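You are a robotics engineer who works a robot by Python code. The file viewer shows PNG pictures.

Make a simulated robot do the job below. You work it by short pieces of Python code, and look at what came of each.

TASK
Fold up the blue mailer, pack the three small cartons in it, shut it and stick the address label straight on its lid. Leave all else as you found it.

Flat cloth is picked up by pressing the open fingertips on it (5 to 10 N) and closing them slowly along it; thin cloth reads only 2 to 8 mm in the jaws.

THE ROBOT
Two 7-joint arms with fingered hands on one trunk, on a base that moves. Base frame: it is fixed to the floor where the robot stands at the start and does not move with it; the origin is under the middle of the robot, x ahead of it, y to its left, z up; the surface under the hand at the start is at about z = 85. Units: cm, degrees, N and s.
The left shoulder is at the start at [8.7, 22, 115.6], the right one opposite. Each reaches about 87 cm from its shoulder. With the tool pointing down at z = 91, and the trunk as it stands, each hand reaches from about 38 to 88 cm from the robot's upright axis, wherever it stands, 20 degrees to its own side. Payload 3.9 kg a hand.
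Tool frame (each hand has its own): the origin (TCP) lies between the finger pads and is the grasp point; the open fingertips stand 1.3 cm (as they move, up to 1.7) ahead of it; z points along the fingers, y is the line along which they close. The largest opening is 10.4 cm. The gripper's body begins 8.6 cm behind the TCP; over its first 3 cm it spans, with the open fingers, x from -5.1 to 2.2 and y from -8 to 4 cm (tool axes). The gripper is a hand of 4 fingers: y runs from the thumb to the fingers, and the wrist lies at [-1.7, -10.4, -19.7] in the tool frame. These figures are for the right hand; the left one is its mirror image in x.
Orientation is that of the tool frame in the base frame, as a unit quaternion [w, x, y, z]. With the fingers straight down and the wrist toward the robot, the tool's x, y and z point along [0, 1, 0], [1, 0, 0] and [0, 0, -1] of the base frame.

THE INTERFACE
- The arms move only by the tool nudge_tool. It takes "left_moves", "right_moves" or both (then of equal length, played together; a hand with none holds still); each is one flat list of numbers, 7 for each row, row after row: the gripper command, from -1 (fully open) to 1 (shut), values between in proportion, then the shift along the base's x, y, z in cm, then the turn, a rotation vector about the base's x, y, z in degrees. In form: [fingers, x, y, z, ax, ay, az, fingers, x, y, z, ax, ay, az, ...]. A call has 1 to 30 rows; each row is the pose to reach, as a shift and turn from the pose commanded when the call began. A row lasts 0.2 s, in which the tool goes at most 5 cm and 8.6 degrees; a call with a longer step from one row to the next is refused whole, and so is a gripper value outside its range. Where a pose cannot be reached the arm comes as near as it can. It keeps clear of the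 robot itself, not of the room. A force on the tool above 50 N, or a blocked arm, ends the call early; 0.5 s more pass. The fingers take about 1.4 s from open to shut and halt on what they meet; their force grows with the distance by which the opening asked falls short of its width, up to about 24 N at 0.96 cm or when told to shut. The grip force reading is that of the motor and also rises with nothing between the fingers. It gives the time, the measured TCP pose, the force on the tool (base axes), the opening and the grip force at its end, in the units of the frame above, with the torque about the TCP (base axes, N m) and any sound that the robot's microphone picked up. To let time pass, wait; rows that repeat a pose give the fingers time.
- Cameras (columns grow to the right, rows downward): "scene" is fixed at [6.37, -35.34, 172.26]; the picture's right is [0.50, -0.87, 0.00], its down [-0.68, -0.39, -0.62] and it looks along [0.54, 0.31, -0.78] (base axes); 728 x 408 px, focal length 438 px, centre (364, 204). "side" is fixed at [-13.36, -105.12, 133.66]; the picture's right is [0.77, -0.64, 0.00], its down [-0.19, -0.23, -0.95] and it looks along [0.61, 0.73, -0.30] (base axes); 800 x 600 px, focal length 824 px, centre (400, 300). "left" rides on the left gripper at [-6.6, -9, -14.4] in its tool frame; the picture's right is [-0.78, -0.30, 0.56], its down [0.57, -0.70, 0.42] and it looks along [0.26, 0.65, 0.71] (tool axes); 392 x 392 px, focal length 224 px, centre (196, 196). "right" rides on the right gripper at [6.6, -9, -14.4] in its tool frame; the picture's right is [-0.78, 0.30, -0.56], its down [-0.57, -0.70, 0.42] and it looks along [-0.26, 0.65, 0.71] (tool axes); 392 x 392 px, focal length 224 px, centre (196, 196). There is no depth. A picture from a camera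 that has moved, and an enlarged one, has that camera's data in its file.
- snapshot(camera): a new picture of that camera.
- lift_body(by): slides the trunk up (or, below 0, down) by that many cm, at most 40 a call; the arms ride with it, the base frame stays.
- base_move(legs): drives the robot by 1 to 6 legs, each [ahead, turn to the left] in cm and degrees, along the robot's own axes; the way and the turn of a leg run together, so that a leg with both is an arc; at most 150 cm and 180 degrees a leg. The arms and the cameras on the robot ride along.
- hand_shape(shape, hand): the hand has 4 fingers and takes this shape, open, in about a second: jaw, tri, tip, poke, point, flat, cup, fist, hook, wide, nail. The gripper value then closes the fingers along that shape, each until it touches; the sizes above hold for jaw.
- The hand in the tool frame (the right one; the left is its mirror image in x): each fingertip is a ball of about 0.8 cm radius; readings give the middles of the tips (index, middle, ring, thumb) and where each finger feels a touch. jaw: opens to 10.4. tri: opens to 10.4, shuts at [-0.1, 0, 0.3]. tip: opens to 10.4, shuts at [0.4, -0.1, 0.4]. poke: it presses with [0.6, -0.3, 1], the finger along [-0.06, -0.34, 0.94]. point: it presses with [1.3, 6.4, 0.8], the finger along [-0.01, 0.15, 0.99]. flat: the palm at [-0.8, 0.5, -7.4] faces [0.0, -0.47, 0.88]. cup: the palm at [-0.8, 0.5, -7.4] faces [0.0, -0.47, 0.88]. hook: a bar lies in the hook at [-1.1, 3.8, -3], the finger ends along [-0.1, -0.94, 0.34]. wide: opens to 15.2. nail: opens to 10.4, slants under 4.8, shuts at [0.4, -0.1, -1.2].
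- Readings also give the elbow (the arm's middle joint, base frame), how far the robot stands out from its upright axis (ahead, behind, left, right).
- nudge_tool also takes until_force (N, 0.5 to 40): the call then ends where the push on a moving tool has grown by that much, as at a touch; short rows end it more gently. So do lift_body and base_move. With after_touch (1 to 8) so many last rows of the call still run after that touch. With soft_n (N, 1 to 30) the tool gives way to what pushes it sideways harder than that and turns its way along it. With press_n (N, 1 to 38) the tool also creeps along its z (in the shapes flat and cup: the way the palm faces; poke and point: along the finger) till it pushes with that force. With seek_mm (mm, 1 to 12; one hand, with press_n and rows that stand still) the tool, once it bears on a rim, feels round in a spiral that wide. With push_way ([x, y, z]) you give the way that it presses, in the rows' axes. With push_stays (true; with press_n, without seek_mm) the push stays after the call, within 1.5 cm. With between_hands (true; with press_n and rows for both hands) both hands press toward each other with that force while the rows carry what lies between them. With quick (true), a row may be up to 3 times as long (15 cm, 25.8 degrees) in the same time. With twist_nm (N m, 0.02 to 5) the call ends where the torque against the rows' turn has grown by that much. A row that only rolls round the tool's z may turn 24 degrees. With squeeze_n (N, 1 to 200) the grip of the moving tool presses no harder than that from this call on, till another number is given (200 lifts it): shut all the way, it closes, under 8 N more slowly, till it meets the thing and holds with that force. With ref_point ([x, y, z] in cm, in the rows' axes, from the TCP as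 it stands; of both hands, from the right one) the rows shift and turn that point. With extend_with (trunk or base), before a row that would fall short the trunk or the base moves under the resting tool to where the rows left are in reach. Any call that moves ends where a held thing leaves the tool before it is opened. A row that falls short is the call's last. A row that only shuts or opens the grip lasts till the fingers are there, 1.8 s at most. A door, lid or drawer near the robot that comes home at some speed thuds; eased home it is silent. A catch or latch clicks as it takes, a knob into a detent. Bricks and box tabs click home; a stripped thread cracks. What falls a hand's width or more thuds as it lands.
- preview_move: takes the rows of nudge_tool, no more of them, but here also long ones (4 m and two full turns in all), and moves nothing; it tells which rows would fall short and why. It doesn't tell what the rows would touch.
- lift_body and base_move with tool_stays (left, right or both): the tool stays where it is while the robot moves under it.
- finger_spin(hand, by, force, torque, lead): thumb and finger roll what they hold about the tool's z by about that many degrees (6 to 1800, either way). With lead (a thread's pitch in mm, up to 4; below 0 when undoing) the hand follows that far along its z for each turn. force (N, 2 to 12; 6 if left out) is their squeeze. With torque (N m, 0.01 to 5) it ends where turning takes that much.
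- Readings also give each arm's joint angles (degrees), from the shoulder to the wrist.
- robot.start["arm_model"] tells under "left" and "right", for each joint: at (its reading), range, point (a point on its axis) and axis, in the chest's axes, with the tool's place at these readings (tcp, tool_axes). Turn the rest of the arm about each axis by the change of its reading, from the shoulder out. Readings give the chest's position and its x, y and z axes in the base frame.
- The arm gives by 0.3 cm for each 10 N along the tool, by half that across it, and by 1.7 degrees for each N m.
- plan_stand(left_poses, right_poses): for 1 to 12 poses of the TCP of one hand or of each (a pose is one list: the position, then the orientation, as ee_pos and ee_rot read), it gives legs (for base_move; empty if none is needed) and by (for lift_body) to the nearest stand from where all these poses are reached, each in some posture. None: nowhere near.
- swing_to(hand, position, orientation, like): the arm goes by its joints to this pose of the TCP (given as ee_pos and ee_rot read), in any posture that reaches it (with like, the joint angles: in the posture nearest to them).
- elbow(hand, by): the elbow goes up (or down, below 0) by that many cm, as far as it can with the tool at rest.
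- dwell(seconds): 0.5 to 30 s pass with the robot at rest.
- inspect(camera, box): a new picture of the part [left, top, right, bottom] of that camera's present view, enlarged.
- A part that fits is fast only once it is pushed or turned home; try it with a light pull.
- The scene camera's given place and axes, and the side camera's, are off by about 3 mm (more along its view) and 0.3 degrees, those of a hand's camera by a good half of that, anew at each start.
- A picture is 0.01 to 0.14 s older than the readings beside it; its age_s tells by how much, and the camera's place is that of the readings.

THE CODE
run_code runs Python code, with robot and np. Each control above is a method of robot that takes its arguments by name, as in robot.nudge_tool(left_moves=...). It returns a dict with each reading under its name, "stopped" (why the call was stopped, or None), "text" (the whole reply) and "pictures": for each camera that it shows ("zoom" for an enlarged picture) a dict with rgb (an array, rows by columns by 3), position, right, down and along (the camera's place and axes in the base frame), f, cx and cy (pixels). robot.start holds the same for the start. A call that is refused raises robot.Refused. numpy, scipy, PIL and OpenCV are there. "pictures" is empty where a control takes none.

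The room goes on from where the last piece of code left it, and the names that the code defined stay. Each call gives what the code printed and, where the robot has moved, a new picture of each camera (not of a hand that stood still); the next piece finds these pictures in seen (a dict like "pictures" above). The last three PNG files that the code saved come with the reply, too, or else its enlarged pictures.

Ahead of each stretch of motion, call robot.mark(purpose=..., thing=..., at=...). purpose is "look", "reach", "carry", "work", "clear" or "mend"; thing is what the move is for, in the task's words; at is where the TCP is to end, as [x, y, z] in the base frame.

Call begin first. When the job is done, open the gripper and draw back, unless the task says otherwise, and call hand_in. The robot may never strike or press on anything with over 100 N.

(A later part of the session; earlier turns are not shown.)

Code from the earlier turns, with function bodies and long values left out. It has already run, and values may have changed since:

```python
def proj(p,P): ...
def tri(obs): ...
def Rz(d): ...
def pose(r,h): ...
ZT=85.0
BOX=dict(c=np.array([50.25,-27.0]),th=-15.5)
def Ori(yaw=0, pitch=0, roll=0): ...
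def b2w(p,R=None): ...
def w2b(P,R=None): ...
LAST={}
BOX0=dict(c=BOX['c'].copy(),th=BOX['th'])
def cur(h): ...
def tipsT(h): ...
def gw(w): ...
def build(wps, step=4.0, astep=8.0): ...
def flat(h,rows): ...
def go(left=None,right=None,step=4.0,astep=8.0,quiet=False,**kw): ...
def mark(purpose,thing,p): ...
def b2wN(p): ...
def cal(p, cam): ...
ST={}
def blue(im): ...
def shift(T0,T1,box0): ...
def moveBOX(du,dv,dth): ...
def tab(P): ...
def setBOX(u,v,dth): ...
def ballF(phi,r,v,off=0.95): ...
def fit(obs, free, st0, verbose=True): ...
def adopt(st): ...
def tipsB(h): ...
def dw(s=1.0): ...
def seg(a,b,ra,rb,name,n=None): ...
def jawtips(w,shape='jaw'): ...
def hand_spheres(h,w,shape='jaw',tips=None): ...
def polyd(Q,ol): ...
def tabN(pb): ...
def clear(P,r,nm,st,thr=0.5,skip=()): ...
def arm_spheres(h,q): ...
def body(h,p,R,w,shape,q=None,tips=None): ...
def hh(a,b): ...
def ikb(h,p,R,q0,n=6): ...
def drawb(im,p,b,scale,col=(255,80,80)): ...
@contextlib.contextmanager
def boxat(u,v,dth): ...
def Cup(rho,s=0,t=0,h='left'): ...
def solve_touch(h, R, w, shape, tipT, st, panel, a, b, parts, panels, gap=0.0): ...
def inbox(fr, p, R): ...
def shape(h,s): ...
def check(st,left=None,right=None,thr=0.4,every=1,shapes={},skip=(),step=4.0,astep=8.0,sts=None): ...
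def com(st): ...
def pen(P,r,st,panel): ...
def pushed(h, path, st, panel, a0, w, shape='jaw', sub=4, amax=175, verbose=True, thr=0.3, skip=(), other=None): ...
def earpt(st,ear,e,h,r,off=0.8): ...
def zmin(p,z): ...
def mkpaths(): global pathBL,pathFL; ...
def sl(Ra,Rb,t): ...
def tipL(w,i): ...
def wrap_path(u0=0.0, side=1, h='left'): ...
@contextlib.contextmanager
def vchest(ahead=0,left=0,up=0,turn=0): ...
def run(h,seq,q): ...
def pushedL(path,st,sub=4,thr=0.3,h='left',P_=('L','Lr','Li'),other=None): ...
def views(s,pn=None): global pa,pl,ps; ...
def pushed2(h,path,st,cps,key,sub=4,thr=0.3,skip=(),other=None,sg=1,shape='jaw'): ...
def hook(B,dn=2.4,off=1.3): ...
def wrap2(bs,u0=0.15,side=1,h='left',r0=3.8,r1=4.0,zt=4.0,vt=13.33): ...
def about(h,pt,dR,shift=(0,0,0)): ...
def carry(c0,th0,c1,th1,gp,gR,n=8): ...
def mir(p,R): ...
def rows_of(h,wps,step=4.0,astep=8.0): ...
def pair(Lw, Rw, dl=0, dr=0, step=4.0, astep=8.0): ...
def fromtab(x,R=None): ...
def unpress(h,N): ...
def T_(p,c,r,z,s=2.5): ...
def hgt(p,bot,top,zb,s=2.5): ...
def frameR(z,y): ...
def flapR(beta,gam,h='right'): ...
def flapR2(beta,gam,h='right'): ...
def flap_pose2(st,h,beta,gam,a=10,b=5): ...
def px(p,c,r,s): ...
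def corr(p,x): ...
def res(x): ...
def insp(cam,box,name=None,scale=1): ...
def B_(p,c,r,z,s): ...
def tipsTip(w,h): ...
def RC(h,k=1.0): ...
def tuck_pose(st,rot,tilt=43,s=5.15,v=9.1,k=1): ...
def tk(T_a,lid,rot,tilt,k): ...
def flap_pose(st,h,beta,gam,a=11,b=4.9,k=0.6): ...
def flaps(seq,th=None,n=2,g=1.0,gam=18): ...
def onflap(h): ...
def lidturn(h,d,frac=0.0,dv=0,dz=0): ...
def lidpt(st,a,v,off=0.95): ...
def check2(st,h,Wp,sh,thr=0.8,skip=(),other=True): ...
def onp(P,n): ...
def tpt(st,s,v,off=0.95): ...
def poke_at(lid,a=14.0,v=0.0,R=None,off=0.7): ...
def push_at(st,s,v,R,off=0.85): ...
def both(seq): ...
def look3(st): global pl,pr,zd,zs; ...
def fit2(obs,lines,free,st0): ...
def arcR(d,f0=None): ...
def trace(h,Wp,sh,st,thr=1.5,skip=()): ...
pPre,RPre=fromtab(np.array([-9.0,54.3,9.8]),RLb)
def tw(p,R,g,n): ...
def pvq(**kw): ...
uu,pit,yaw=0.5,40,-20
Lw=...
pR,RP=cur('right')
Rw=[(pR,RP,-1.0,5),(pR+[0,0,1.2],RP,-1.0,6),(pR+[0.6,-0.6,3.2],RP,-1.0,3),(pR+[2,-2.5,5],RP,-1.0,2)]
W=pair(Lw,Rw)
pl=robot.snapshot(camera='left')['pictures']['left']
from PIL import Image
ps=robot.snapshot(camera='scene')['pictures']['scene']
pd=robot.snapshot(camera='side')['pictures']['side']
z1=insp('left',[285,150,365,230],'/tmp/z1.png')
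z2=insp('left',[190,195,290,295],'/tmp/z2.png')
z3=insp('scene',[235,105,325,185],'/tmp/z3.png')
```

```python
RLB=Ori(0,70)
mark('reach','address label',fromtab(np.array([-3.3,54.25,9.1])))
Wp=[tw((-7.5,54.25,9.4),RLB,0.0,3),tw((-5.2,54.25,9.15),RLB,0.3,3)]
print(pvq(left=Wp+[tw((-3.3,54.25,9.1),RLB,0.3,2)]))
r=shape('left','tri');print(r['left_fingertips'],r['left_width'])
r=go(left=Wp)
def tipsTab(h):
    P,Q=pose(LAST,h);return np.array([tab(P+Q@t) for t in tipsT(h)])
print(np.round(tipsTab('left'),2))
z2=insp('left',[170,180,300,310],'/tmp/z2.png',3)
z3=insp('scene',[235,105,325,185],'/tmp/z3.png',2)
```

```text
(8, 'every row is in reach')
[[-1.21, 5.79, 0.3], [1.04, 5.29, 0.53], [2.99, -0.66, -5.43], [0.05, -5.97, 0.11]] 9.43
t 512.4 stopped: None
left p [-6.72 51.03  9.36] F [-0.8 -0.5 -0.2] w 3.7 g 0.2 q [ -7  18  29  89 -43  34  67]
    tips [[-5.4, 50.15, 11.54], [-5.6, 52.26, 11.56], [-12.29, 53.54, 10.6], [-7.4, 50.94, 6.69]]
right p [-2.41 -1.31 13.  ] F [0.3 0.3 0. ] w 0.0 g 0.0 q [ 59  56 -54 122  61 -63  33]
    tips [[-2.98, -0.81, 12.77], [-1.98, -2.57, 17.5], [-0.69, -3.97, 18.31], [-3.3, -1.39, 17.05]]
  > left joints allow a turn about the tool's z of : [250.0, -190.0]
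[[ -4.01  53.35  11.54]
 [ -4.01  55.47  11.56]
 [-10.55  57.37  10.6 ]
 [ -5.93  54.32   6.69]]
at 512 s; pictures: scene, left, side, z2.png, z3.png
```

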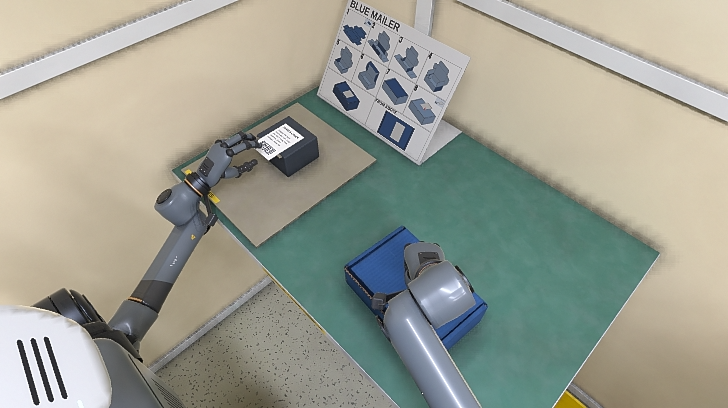

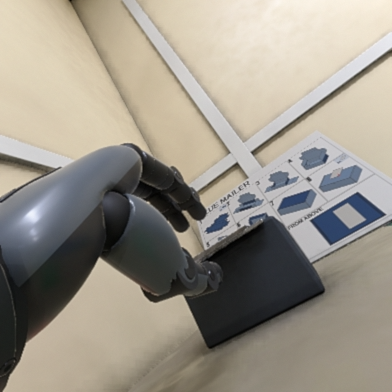

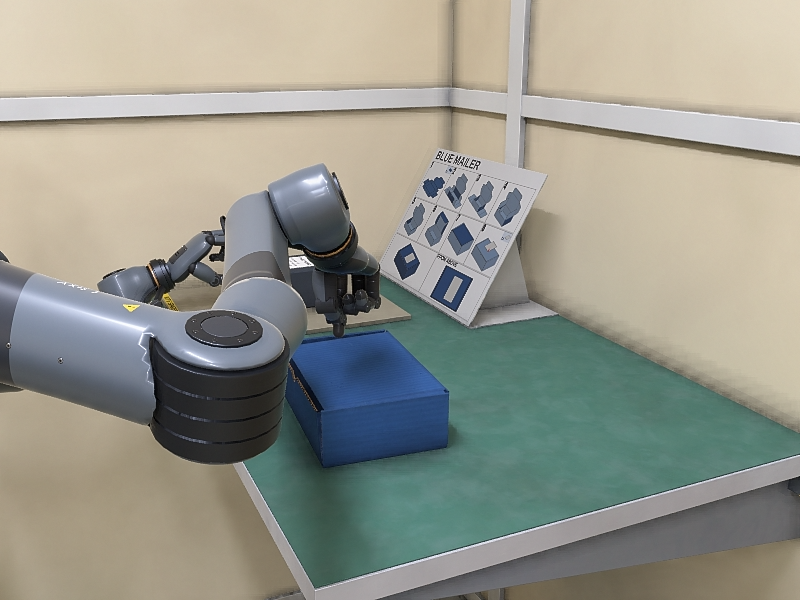

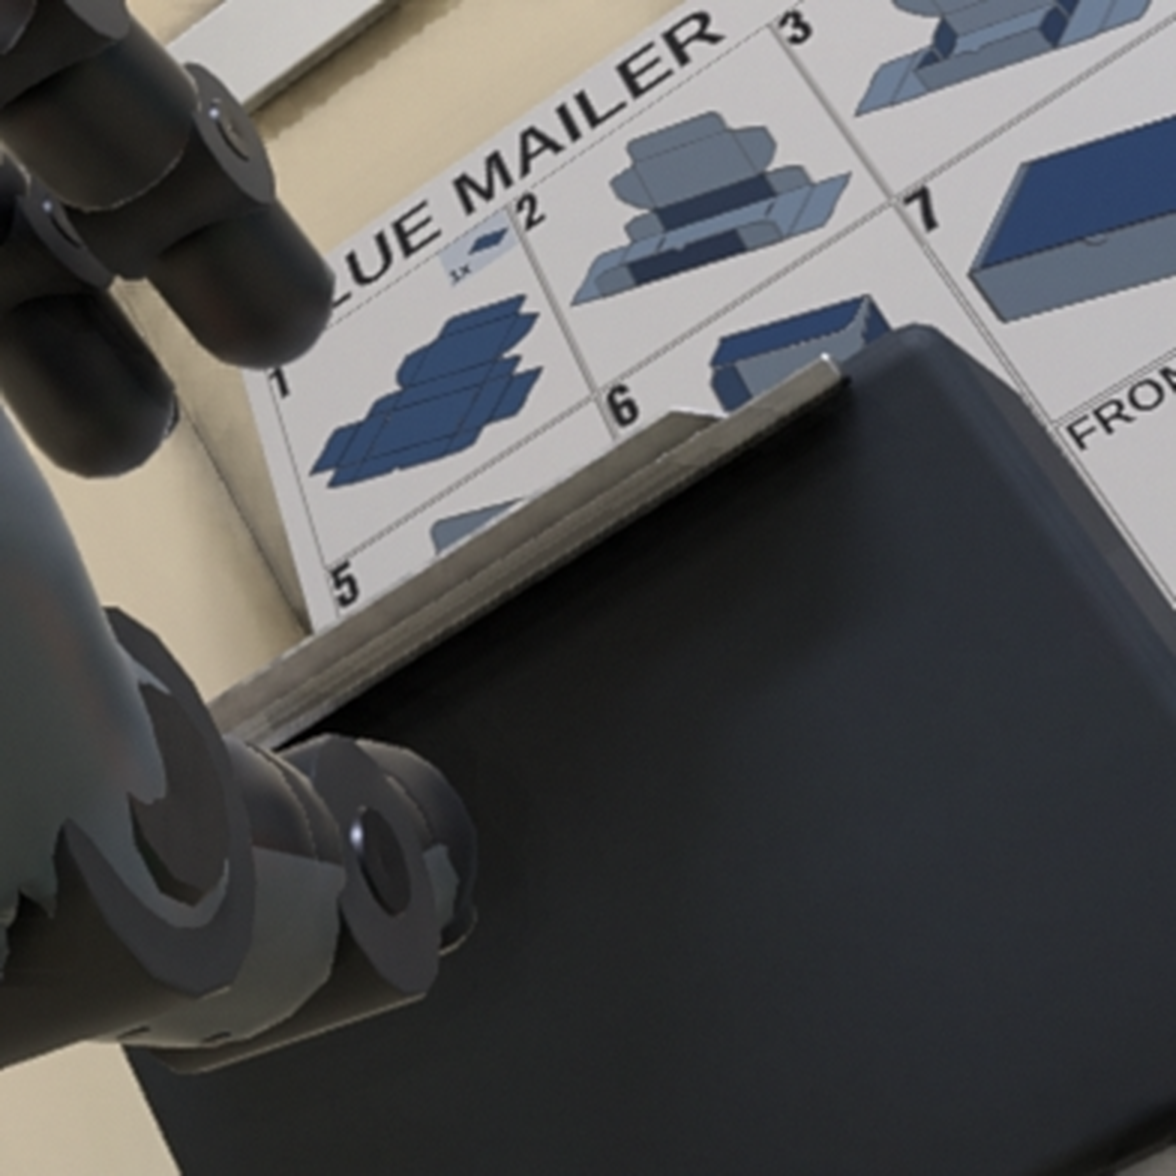

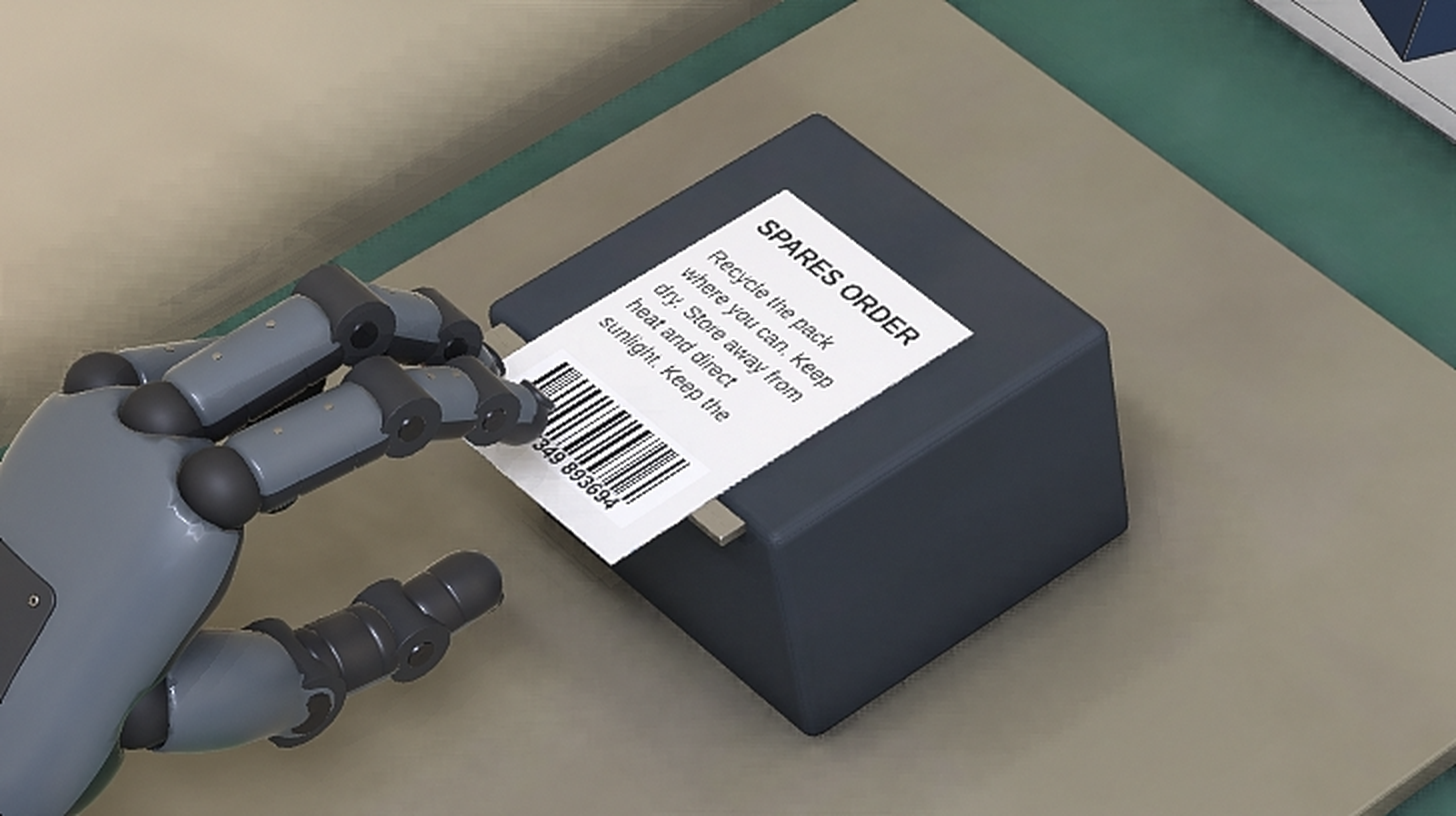

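```python
a=tri(px(z2,678,410,3),px(z3,612,564,2)) if False else None
def tri2(*obs):
    A=np.zeros((3,3));b=np.zeros(3);L=[]
    for p,c,r_,s in obs:
        d=p['along']+p['right']*(((c+0.5)/s-0.5)-p['cx'])/p['f']+p['down']*(((r_+0.5)/s-0.5)-p['cy'])/p['f'];d=d/np.linalg.norm(d)
        M=np.eye(3)-np.outer(d,d);w=1/np.linalg.norm(p['position']-b2w(np.array([0,0,8.])))**0
        A+=M;b+=M@p['position'];L.append((M,p['position']))
    X=np.linalg.solve(A,b);return X,[round(float(np.linalg.norm(M@(X-o))),2) for M,o in L]
for nm,o in dict(corner=((z2,678,410,3),(z3,612,564,2)),lip=((z2,826,355,3),(z3,722,540,2))).items():
    X,e=tri2(*o);print(nm,np.round(tab(X),2),e)
for i,t in enumerate(tipsT('left')):
    P,Q=pose(LAST,'left');print(np.round(proj(z3,P+Q@t)*2),np.round(proj(z2,P+Q@t)*3))
```

```text
corner [-3.58 50.85  8.31] [0.17, 0.17]
lip [-1.16 49.67  8.33] [0.23, 0.23]
[506. 420.] [285. 263.]
[453. 375.] [116. 380.]
[189. 499.] [-461.  585.]
[456. 580.] [383. 801.]
at 512 s; pictures: none, as the robot has not moved
```

```python
for nm,o in dict(corner=((z2,678+10,410-25,3),(z3,612-15,564+1,2)),lip=((z2,826+10,355-25,3),(z3,722-15,540+1,2))).items():
    X,e=tri2(*o);print(nm,np.round(tab(X),2),e)
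for z in (8.3,8.6,8.9):
    print(z,[np.round(T_(z3,c-15,r_+1,z,2)[:2],2).tolist() for c,r_ in[(612,564),(972,333),(785,190)]])
import cv2
def overlay(p,pts,s,col=(255,0,0)):
    im=cv2.resize(p['rgb'],None,fx=s,fy=s,interpolation=cv2.INTER_CUBIC)
    return im
im=overlay(z2,None,3)
P,Q=pose(LAST,'left')
for t in tipsT('left'):
    W=P+Q@t;c=(proj(z2,W)+0.5)*3;rad=0.8*z2['f']/((W-z2['position'])@z2['along'])*3
    cv2.circle(im,(int(c[0]),int(c[1])),int(rad),(255,0,0),2)
def tabW(x): return Rz(BOX0['th'])@np.array(x,float)+np.array([*BOX0['c'],ZT])
for z,col in((8.3,(0,255,0)),(8.95,(255,255,0))):
    a=(proj(z2,tabW((-4.0,50.5,z)))+0.5)*3;b=(proj(z2,tabW((-4.0,58.1,z)))+0.5)*3
    cv2.line(im,tuple(int(x) for x in a),tuple(int(x) for x in b),col,1)
Image.fromarray(im).save('/tmp/o.png');print(np.round(tab(z2['position']),2))
```

```text
corner [-3.95 50.72  8.49] [0.02, 0.02]
lip [-1.56 49.54  8.52] [0.08, 0.08]
8.3 [[-3.86, 50.86], [7.56, 50.97], [7.53, 58.54]]
8.6 [[-4.0, 50.6], [7.38, 50.7], [7.35, 58.25]]
8.9 [[-4.14, 50.33], [7.2, 50.43], [7.17, 57.95]]
[-21.86  47.94   5.53]
at 512 s; pictures: o.png
```

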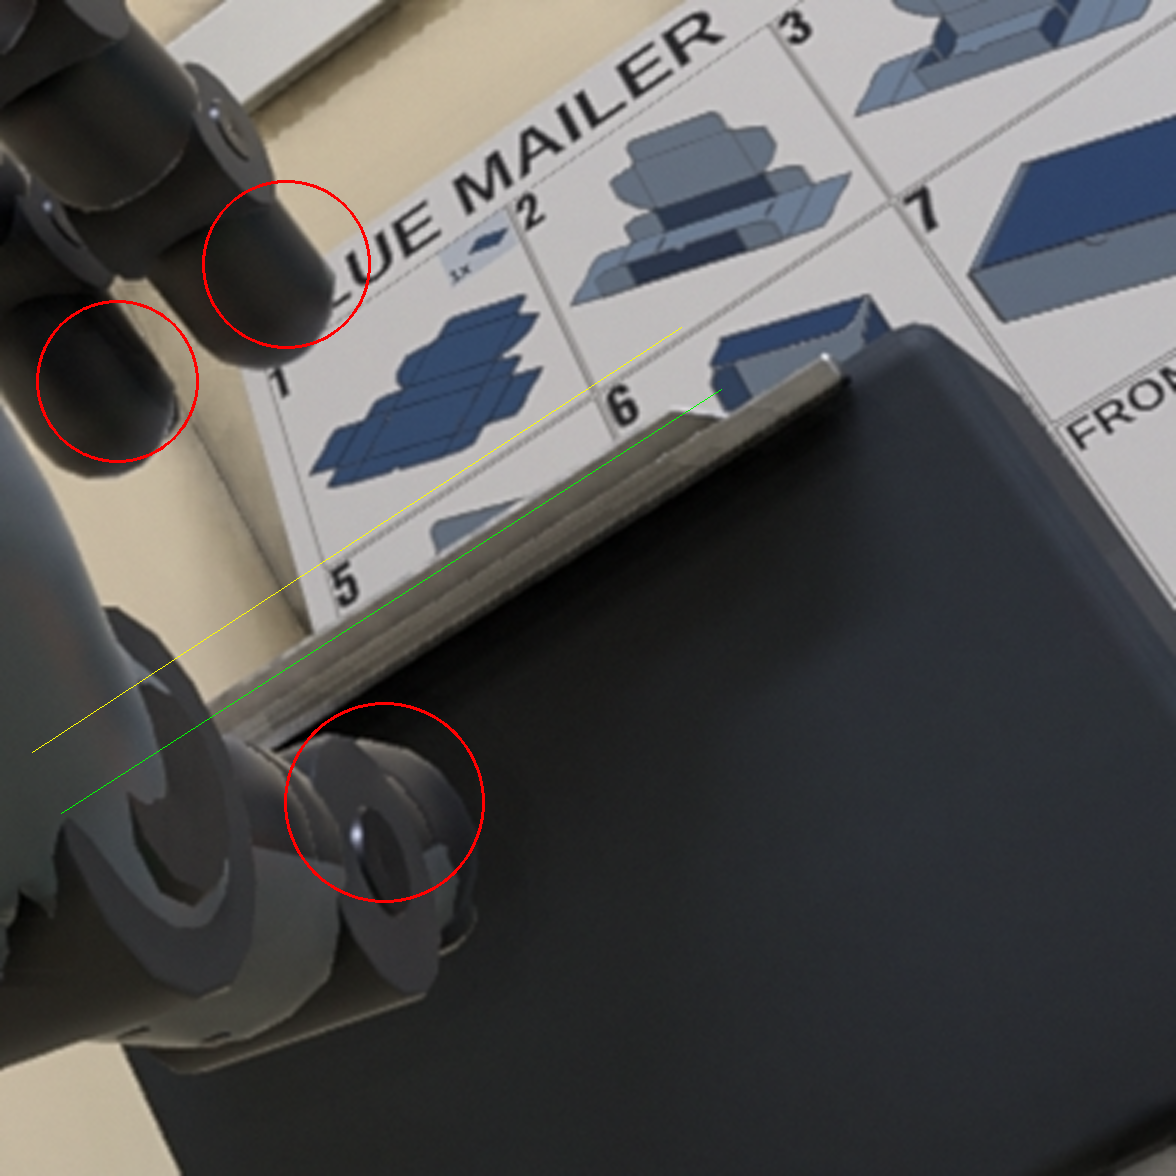

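```python
mark('reach','address label',fromtab(np.array([-3.1,54.35,8.8])))
r=go(left=[tw((-3.1,54.35,8.8),RLB,0.5,3),tw((-3.1,54.35,8.8),RLB,0.75,2),tw((-3.1,54.35,8.8),RLB,1.0,3)],squeeze_n=10)
print(r['text'])
print(np.round(tipsTab('left'),2))
z2=insp('left',[170,180,300,310],'/tmp/z2.png',3)
z3=insp('scene',[235,105,325,185],'/tmp/z3.png',2)
```

```text
t 516.7 stopped: None
left p [-4.7  51.46  8.97] F [ 2.6 -1.3  1. ] w 0.18 g 9.8 q [ -3  18  28  85 -42  34  65]
    tips [[-3.94, 50.73, 9.46], [-4.23, 52.6, 9.64], [-10.71, 53.89, 10.37], [-4.72, 51.44, 8.36]]
right p [-2.44 -1.16 13.26] F [-0.4  0.   0.2] w 0.0 g 0.1 q [ 59  56 -54 122  61 -63  32]
    tips [[-3.01, -0.65, 13.03], [-2.02, -2.41, 17.76], [-0.73, -3.81, 18.57], [-3.34, -1.23, 17.31]]
  > left_mean force : [0.16, -0.29, 0.13]
  > left_touch : [[-0.67, 0.16, 0.45], [1.23, 0.24, 0.4], None, [0.05, 0.16, 0.12]]
  > right_mean force : [0.09, -0.07, 0.19]
  > left joints allow a turn about the tool's z of : [250.0, -290.0]
  > the left forearm leant on something, up to 11 N : 
clock: 516.7
left_ee_pos: [61.94, 26.51, 93.97]
left_ee_rot: [0.457, 0.653, 0.495, 0.347]
left_contact_force: [2.0, -2.1, 1.0]
left_mean force: [0.16, -0.29, 0.13]
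left_ft_torque: [-0.03, -0.01, -0.01]
left_width: 0.18
left_grip_force: 9.8
left_shape: tri
left_fingertips: [[-0.79, 0.7, 0.48], [1.1, 0.82, 0.3], [2.97, -0.66, -5.9], [-0.01, -0.58, 0.18]]
left_touch: [[-0.67, 0.16, 0.45], [1.23, 0.24, 0.4], -, [0.05, 0.16, 0.12]]
left_joint angles: [-3.3, 18.5, 28.4, 85.0, -42.4, 33.5, 65.0]
left_elbow: [9.26, 21.72, 87.66]
right_ee_pos: [45.35, -23.47, 98.26]
right_ee_rot: [0.017, 0.497, 0.867, 0.03]
right_contact_force: [-0.4, 0.2, 0.2]
right_mean force: [0.09, -0.07, 0.19]
right_ft_torque: [0.0, 0.0, 0.03]
right_width: 0.0
right_grip_force: 0.1
right_shape: poke
right_fingertips: [[0.76, 0.02, 0.23], [-1.12, -0.4, -4.54], [-3.0, -0.62, -5.37], [0.65, -0.34, -4.08]]
right_joint angles: [59.3, 56.4, -53.8, 122.5, 61.4, -62.8, 32.5]
right_elbow: [11.88, -55.22, 110.12]
left joints allow a turn about the tool's z of: [250.0, -290.0]
the left forearm leant on something, up to 11 N
trunk travel left (down, up): [-59.9, 34.1]
robot x, y, heading: [-6.91, -7.93, -15.1]
stands out: [60.0, 23.5, 57.6, 47.8]
chest position: [-7.04, -8.06, 114.75]
chest axes: [[0.9655, -0.2606, 0.0013], [0.2606, 0.9655, 0.0003], [-0.0013, 0.0001, 1.0]]
[[-2.5  53.8   9.46]
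 [-2.62 55.69  9.64]
 [-8.95 57.57 10.37]
 [-3.21 54.58  8.36]]
at 517 s; pictures: scene, left, side, z2.png, z3.png
```

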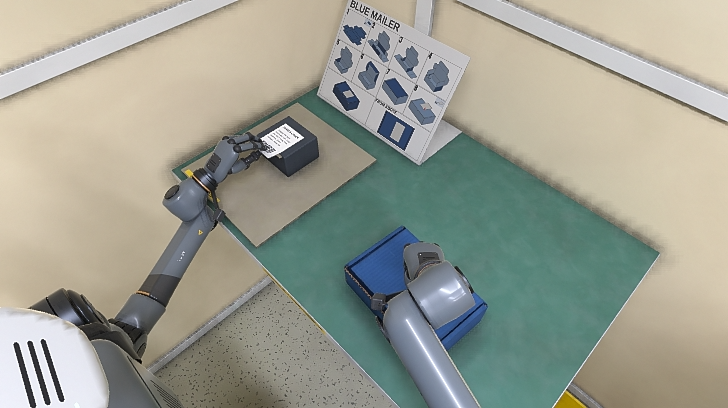

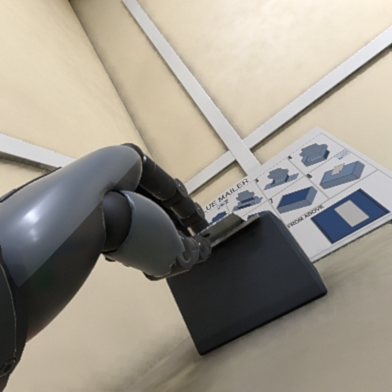

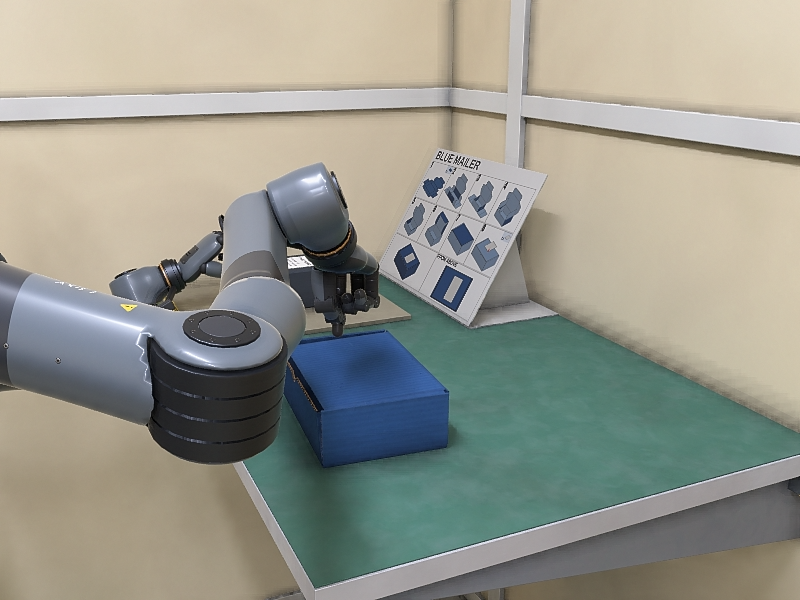

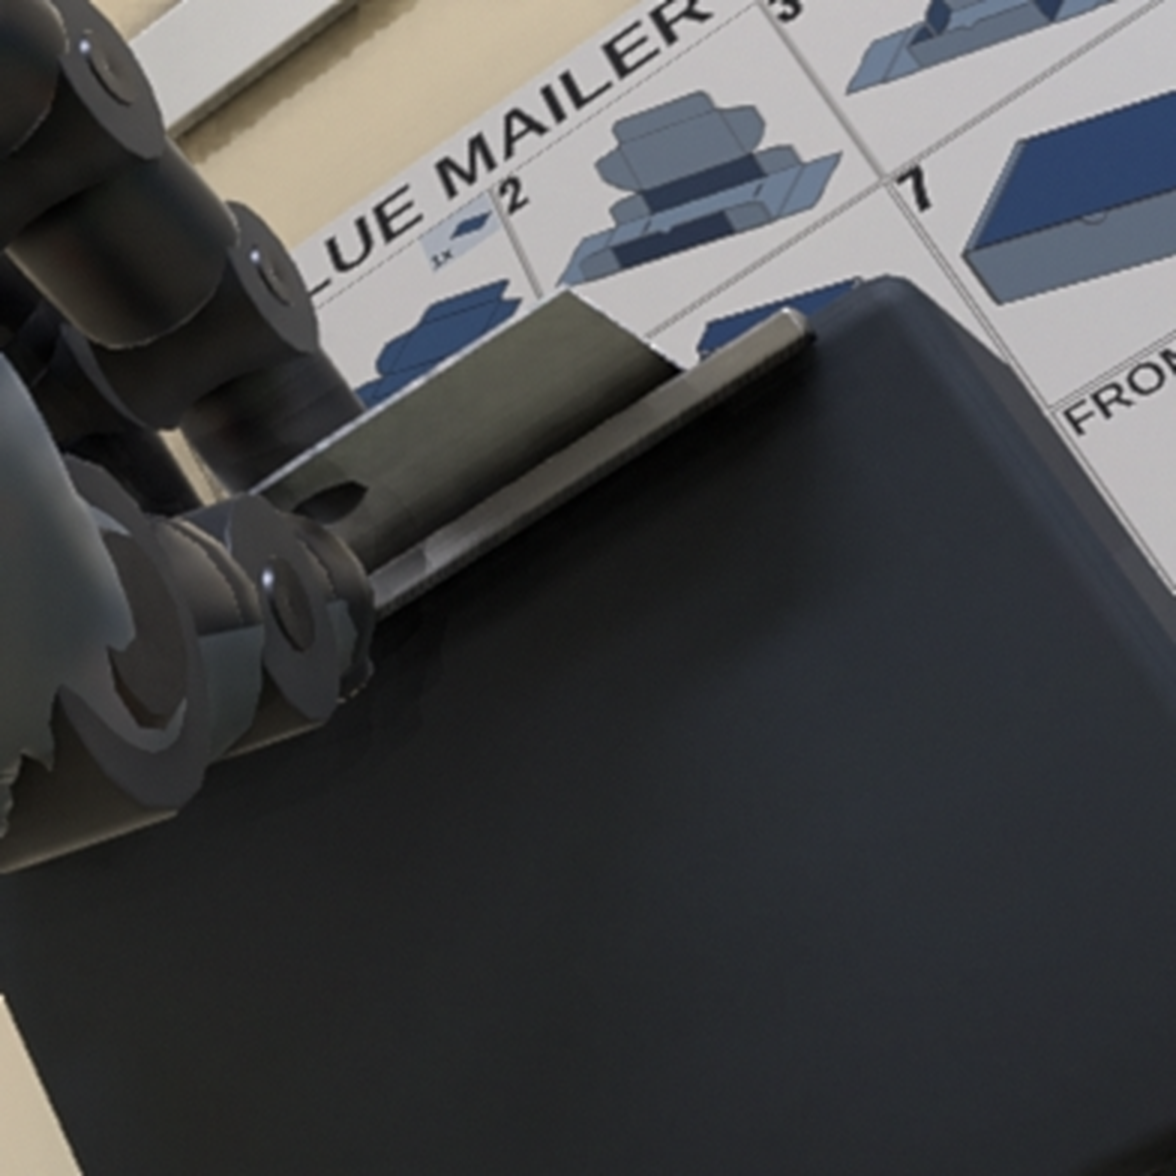

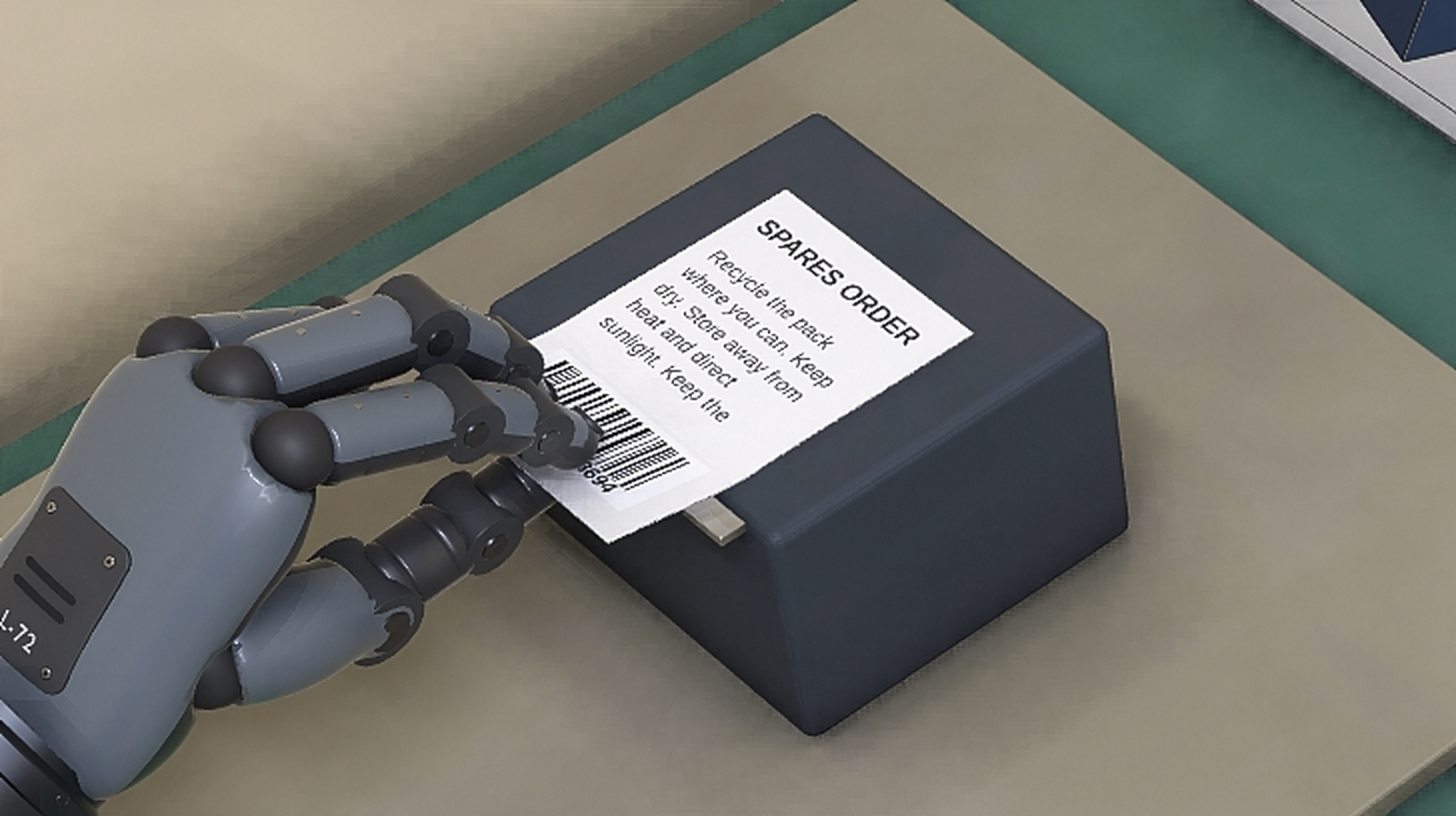

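```python
mark('carry','address label',fromtab(np.array([-2.6,54.35,14.5])))
Wp=[tw((-3.1,54.35,10.5),RLB,1.0,3),tw((-2.9,54.35,12.5),RLB,1.0,3),tw((-2.6,54.35,14.5),RLB,1.0,3)]
print(pvq(left=Wp))
r=go(left=Wp,until_force=5)
print(np.round(tipsTab('left'),2))
z2=insp('left',[150,160,350,360],'/tmp/z2.png',3)
z3=insp('scene',[225,90,325,185],'/tmp/z3.png',2)
```

```text
(9, 'every row is in reach')
t 519.3 stopped: None
left p [-4.06 51.52 14.58] F [-0.6  0.5 -0.1] w 0.07 g 9.9 q [ -4  24  28  91 -46  28  75]
    tips [[-3.3, 50.79, 15.07], [-3.55, 52.74, 15.24], [-10.49, 53.99, 16.23], [-4.08, 51.51, 13.97]]
right p [-2.29 -1.22 13.09] F [-0.8 -0.3  0.1] w 0.0 g 0.1 q [ 59  56 -54 122  61 -63  32]
    tips [[-2.86, -0.71, 12.86], [-1.87, -2.47, 17.59], [-0.57, -3.87, 18.4], [-3.19, -1.29, 17.14]]
  > left_touch : [[-0.75, 0.09, 0.36], [1.12, 0.04, 0.32], None, [-0.03, 0.16, 0.19]]
  > left joints allow a turn about the tool's z of : [260.0, -290.0]
  > the left forearm leant on something, up to 16 N : 
[[-1.85 53.8  15.07]
 [-1.92 55.76 15.24]
 [-8.72 57.65 16.23]
 [-2.57 54.58 13.97]]
at 519 s; pictures: scene, left, side, z2.png, z3.png
```

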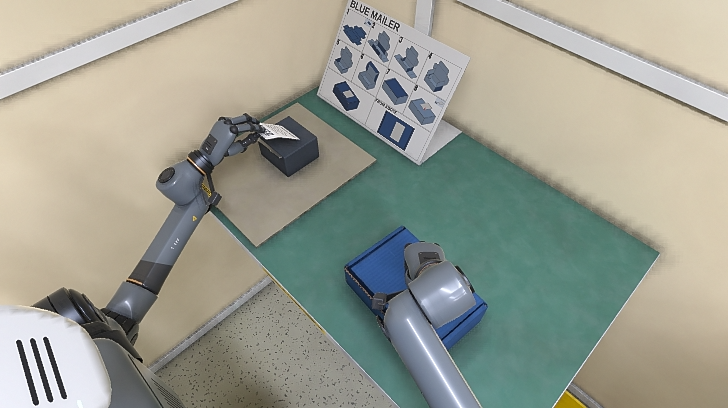

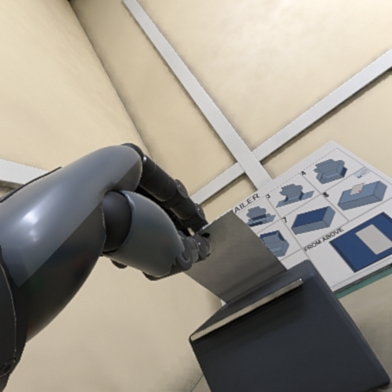

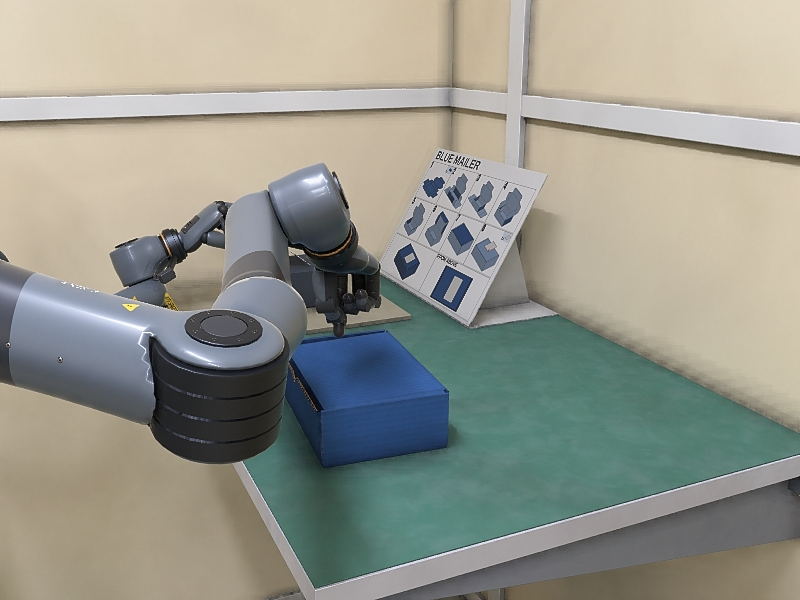

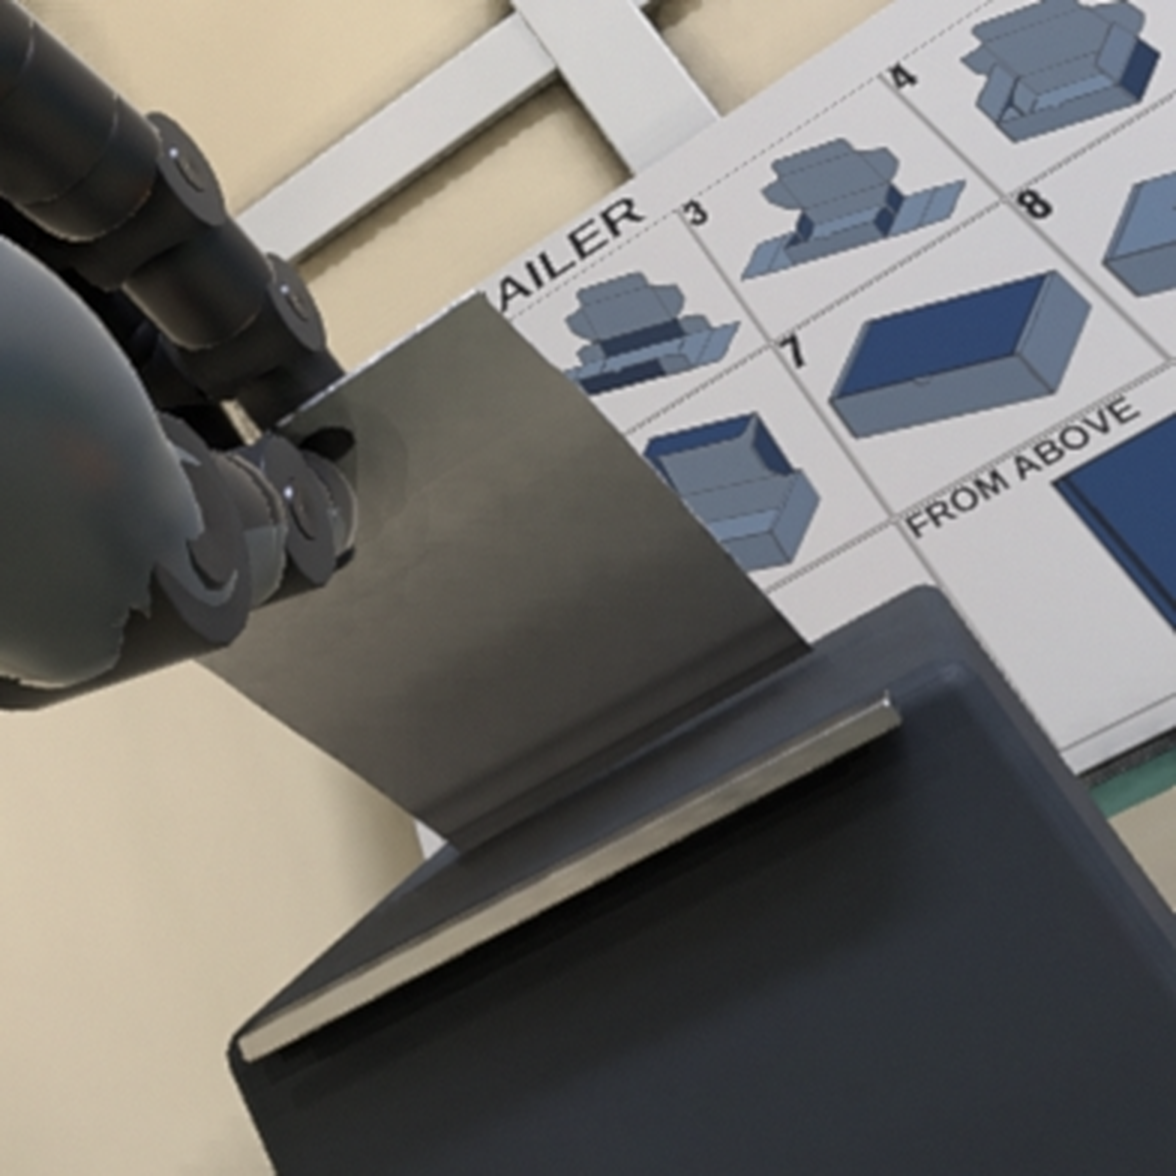

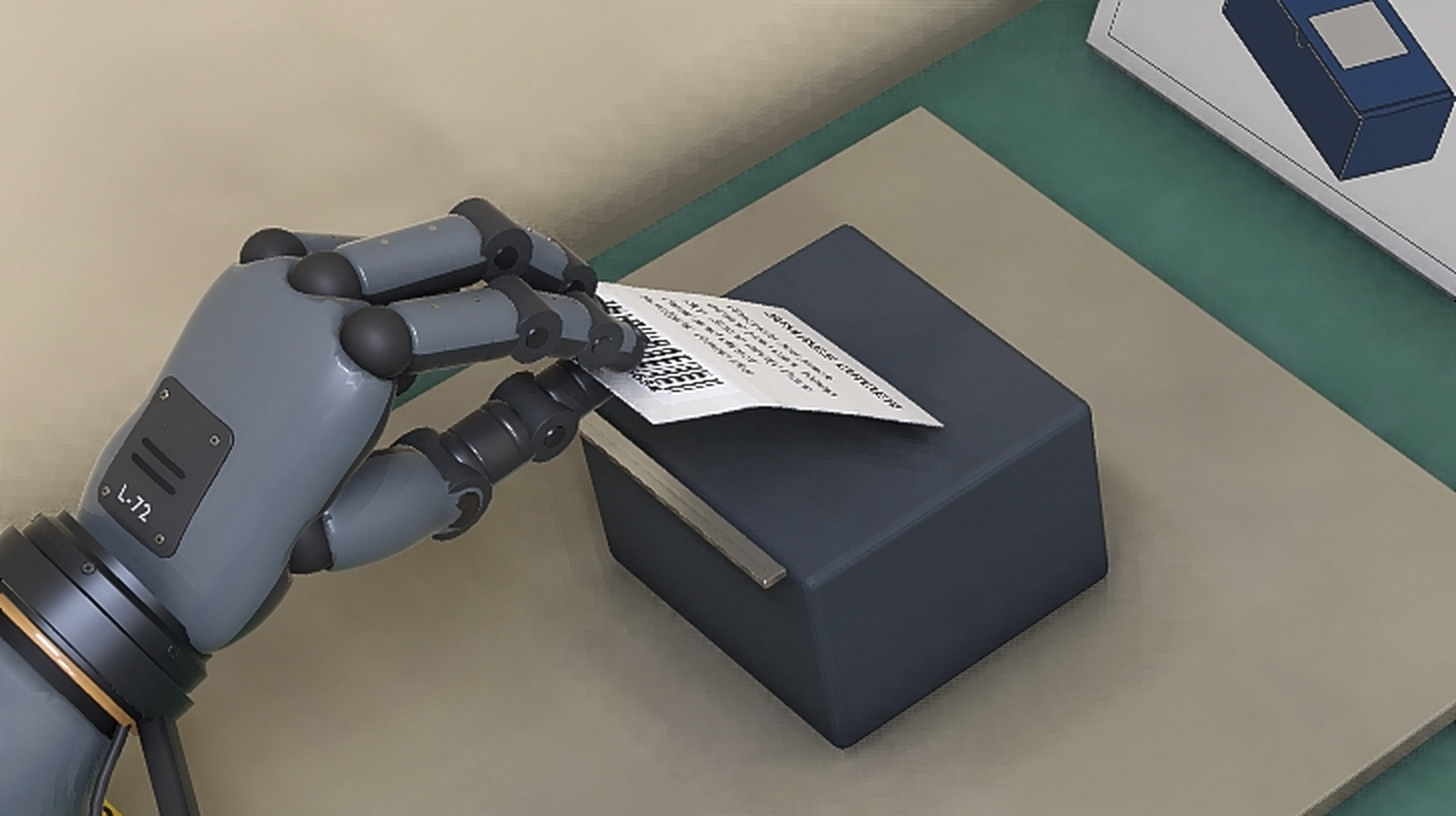

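```python
import re
def pvfull(**kw):
    wps={h:w for h,w in kw.items() if w};rows=build(wps,4,8);n=len(next(iter(rows.values())))
    r=robot.preview_move(**{h+'_moves':flat(h,rows[h][:30]) for h in rows});return n,r
def carryL(pitch,pend,zh=18.5):
    return [tw((-3.0,53.5,18.5),Ori(0,70),1.0,2),tw((-4.5,46,20.5),Ori(-1,69),1.0,2),tw((-6,30,20.5),Ori(-3,(70+pitch)/2),1.0,4),
            tw((-7,12,20),Ori(-5,pitch),1.0,5),(np.array([-4.3,1.0,zh+0.8]),Ori(0,pitch),1.0,3),(np.array([-4.0,-2,zh]),Ori(0,pitch),1.0,2),(np.array([-4.3,-2,9.7]),Ori(0,pend),1.0,4)]
for pitch in(70,62,55):
    Wp=carryL(pitch,pitch);print(pitch,pvq(left=Wp))
    rows=build({'left':Wp},4,8)['left'];q=np.array(LAST['left_joint angles'])
    for i,(P,Q,g_) in enumerate(rows):
        p,R=w2b(P,Q);q,ep,er=ikb('left',p,R,q)
        if i%3==0 or i==len(rows)-1: print('  ',i,p.round(1),q.round(),round(ep,1),clear(*body('left',p,R,0.1,'tri',q,tipsT('left')),ST,1.5))
n,r=pvfull(left=carryL(62,62));print(r['text'])
```

```text
70 (23, 'every row is in reach')
   0 [-4.3 50.8 16.5] [ -5.  26.  27.  94. -47.  25.  78.] 0.0 {}
   3 [-5.2 42.8 20.5] [-13.  30.  20. 111. -52.  11.  89.] 0.0 {}
   6 [-5.2 33.1 20.5] [-16.  27.   9. 122. -58.  -0.  88.] 0.0 {}
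   9 [-5.1 23.1 20.4] [-15.  26.  -7. 128. -65. -13.  85.] 0.0 {}
   12 [-4.7 12.3 20.1] [ -8.  21. -25. 128. -71. -26.  79.] 0.0 {}
   15 [-4.4  3.6 19.5] [ -3.  13. -38. 122. -80. -34.  77.] 0.0 {}
   18 [-4.  -2.  18.5] [  2.   9. -44. 115. -85. -40.  79.] 0.0 {}
   21 [-4.2 -2.  11.9] [  2.  16. -46. 108. -95. -44.  97.] 0.0 {}
   22 [-4.3 -2.   9.7] [  2.  17. -48. 105. -97. -45. 102.] 0.0 {('thumb2', 'F'): -0.0, ('thumb1', 'F'): 0.0, ('thumb3', 'F'): 1.5, ('thumb2', 'lid'): -0.4, ('thumb1', 'lid'): 1.1, ('index3', 'lid'): 1.5, ('thumb3', 'lid'): -0.3, ('thumb2', 'T'): -0.3, ('thumb1', 'T'): 1.0, ('thumb3', 'T'): 0.2}
62 (23, 'every row is in reach')
   0 [-4.3 50.8 16.5] [ -5.  26.  27.  94. -47.  25.  78.] 0.0 {}
   3 [-5.2 42.8 20.5] [-13.  30.  20. 111. -52.  11.  89.] 0.0 {}
   6 [-5.2 33.1 20.5] [-17.  35.   7. 123. -56.  -6.  92.] 0.0 {}
   9 [-5.1 23.1 20.4] [-13.  44. -11. 131. -54. -27.  88.] 0.0 {}
   12 [-4.7 12.3 20.1] [  2.  40. -34. 133. -52. -46.  76.] 0.0 {}
   15 [-4.4  3.6 19.5] [ 11.  28. -47. 127. -57. -55.  71.] 0.0 {}
   18 [-4.  -2.  18.5] [ 15.  19. -53. 120. -63. -59.  71.] 0.0 {}
   21 [-4.2 -2.  11.9] [ 11.  23. -55. 113. -72. -56.  84.] 0.0 {}
   22 [-4.3 -2.   9.7] [ 10.  23. -56. 110. -75. -55.  89.] 0.0 {('thumb2', 'F'): 0.5, ('thumb1', 'F'): 0.7, ('thumb3', 'F'): 1.5, ('thumb2', 'lid'): -0.1, ('thumb1', 'lid'): 1.4, ('index3', 'lid'): 1.4, ('thumb3', 'lid'): -0.0, ('thumb2', 'T'): 0.1, ('thumb1', 'T'): 1.4, ('thumb3', 'T'): 0.3}
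55 (23, 'every row is in reach')
   0 [-4.3 50.8 16.5] [ -5.  26.  27.  94. -47.  25.  78.] 0.0 {}
   3 [-5.2 42.8 20.5] [-13.  30.  20. 111. -52.  11.  89.] 0.0 {}
   6 [-5.2 33.1 20.5] [-19.  42.   6. 123. -54. -10.  96.] 0.0 {}
   9 [-5.1 23.1 20.4] [-11.  56. -14. 134. -45. -35.  90.] 0.0 {}
   12 [-4.7 12.3 20.1] [ 10.  50. -38. 137. -40. -57.  76.] 0.0 {}
   15 [-4.4  3.6 19.5] [ 21.  35. -52. 131. -43. -68.  70.] 0.0 {}
   18 [-4.  -2.  18.5] [ 26.  25. -57. 123. -48. -72.  69.] 0.0 {}
   21 [-4.2 -2.  11.9] [ 20.  27. -60. 117. -57. -66.  80.] 0.0 {}
   22 [-4.3 -2.   9.7] [ 19.  28. -61. 115. -60. -65.  83.] 0.0 {('thumb2', 'F'): 1.0, ('thumb1', 'F'): 1.3, ('middle3', 'lid'): 1.5, ('thumb2', 'lid'): 0.2, ('index3', 'lid'): 1.3, ('thumb3', 'lid'): 0.2, ('thumb2', 'T'): 0.5, ('thumb3', 'T'): 0.5}
every row is in reach
left fingertips at the last pose, as now bent (base frame): [[43.7, -24.4, 95.2], [44.2, -22.7, 95.3], [38.9, -18.6, 97.3], [43.2, -23.5, 94.2]]
at 519 s; pictures: scene, side
```

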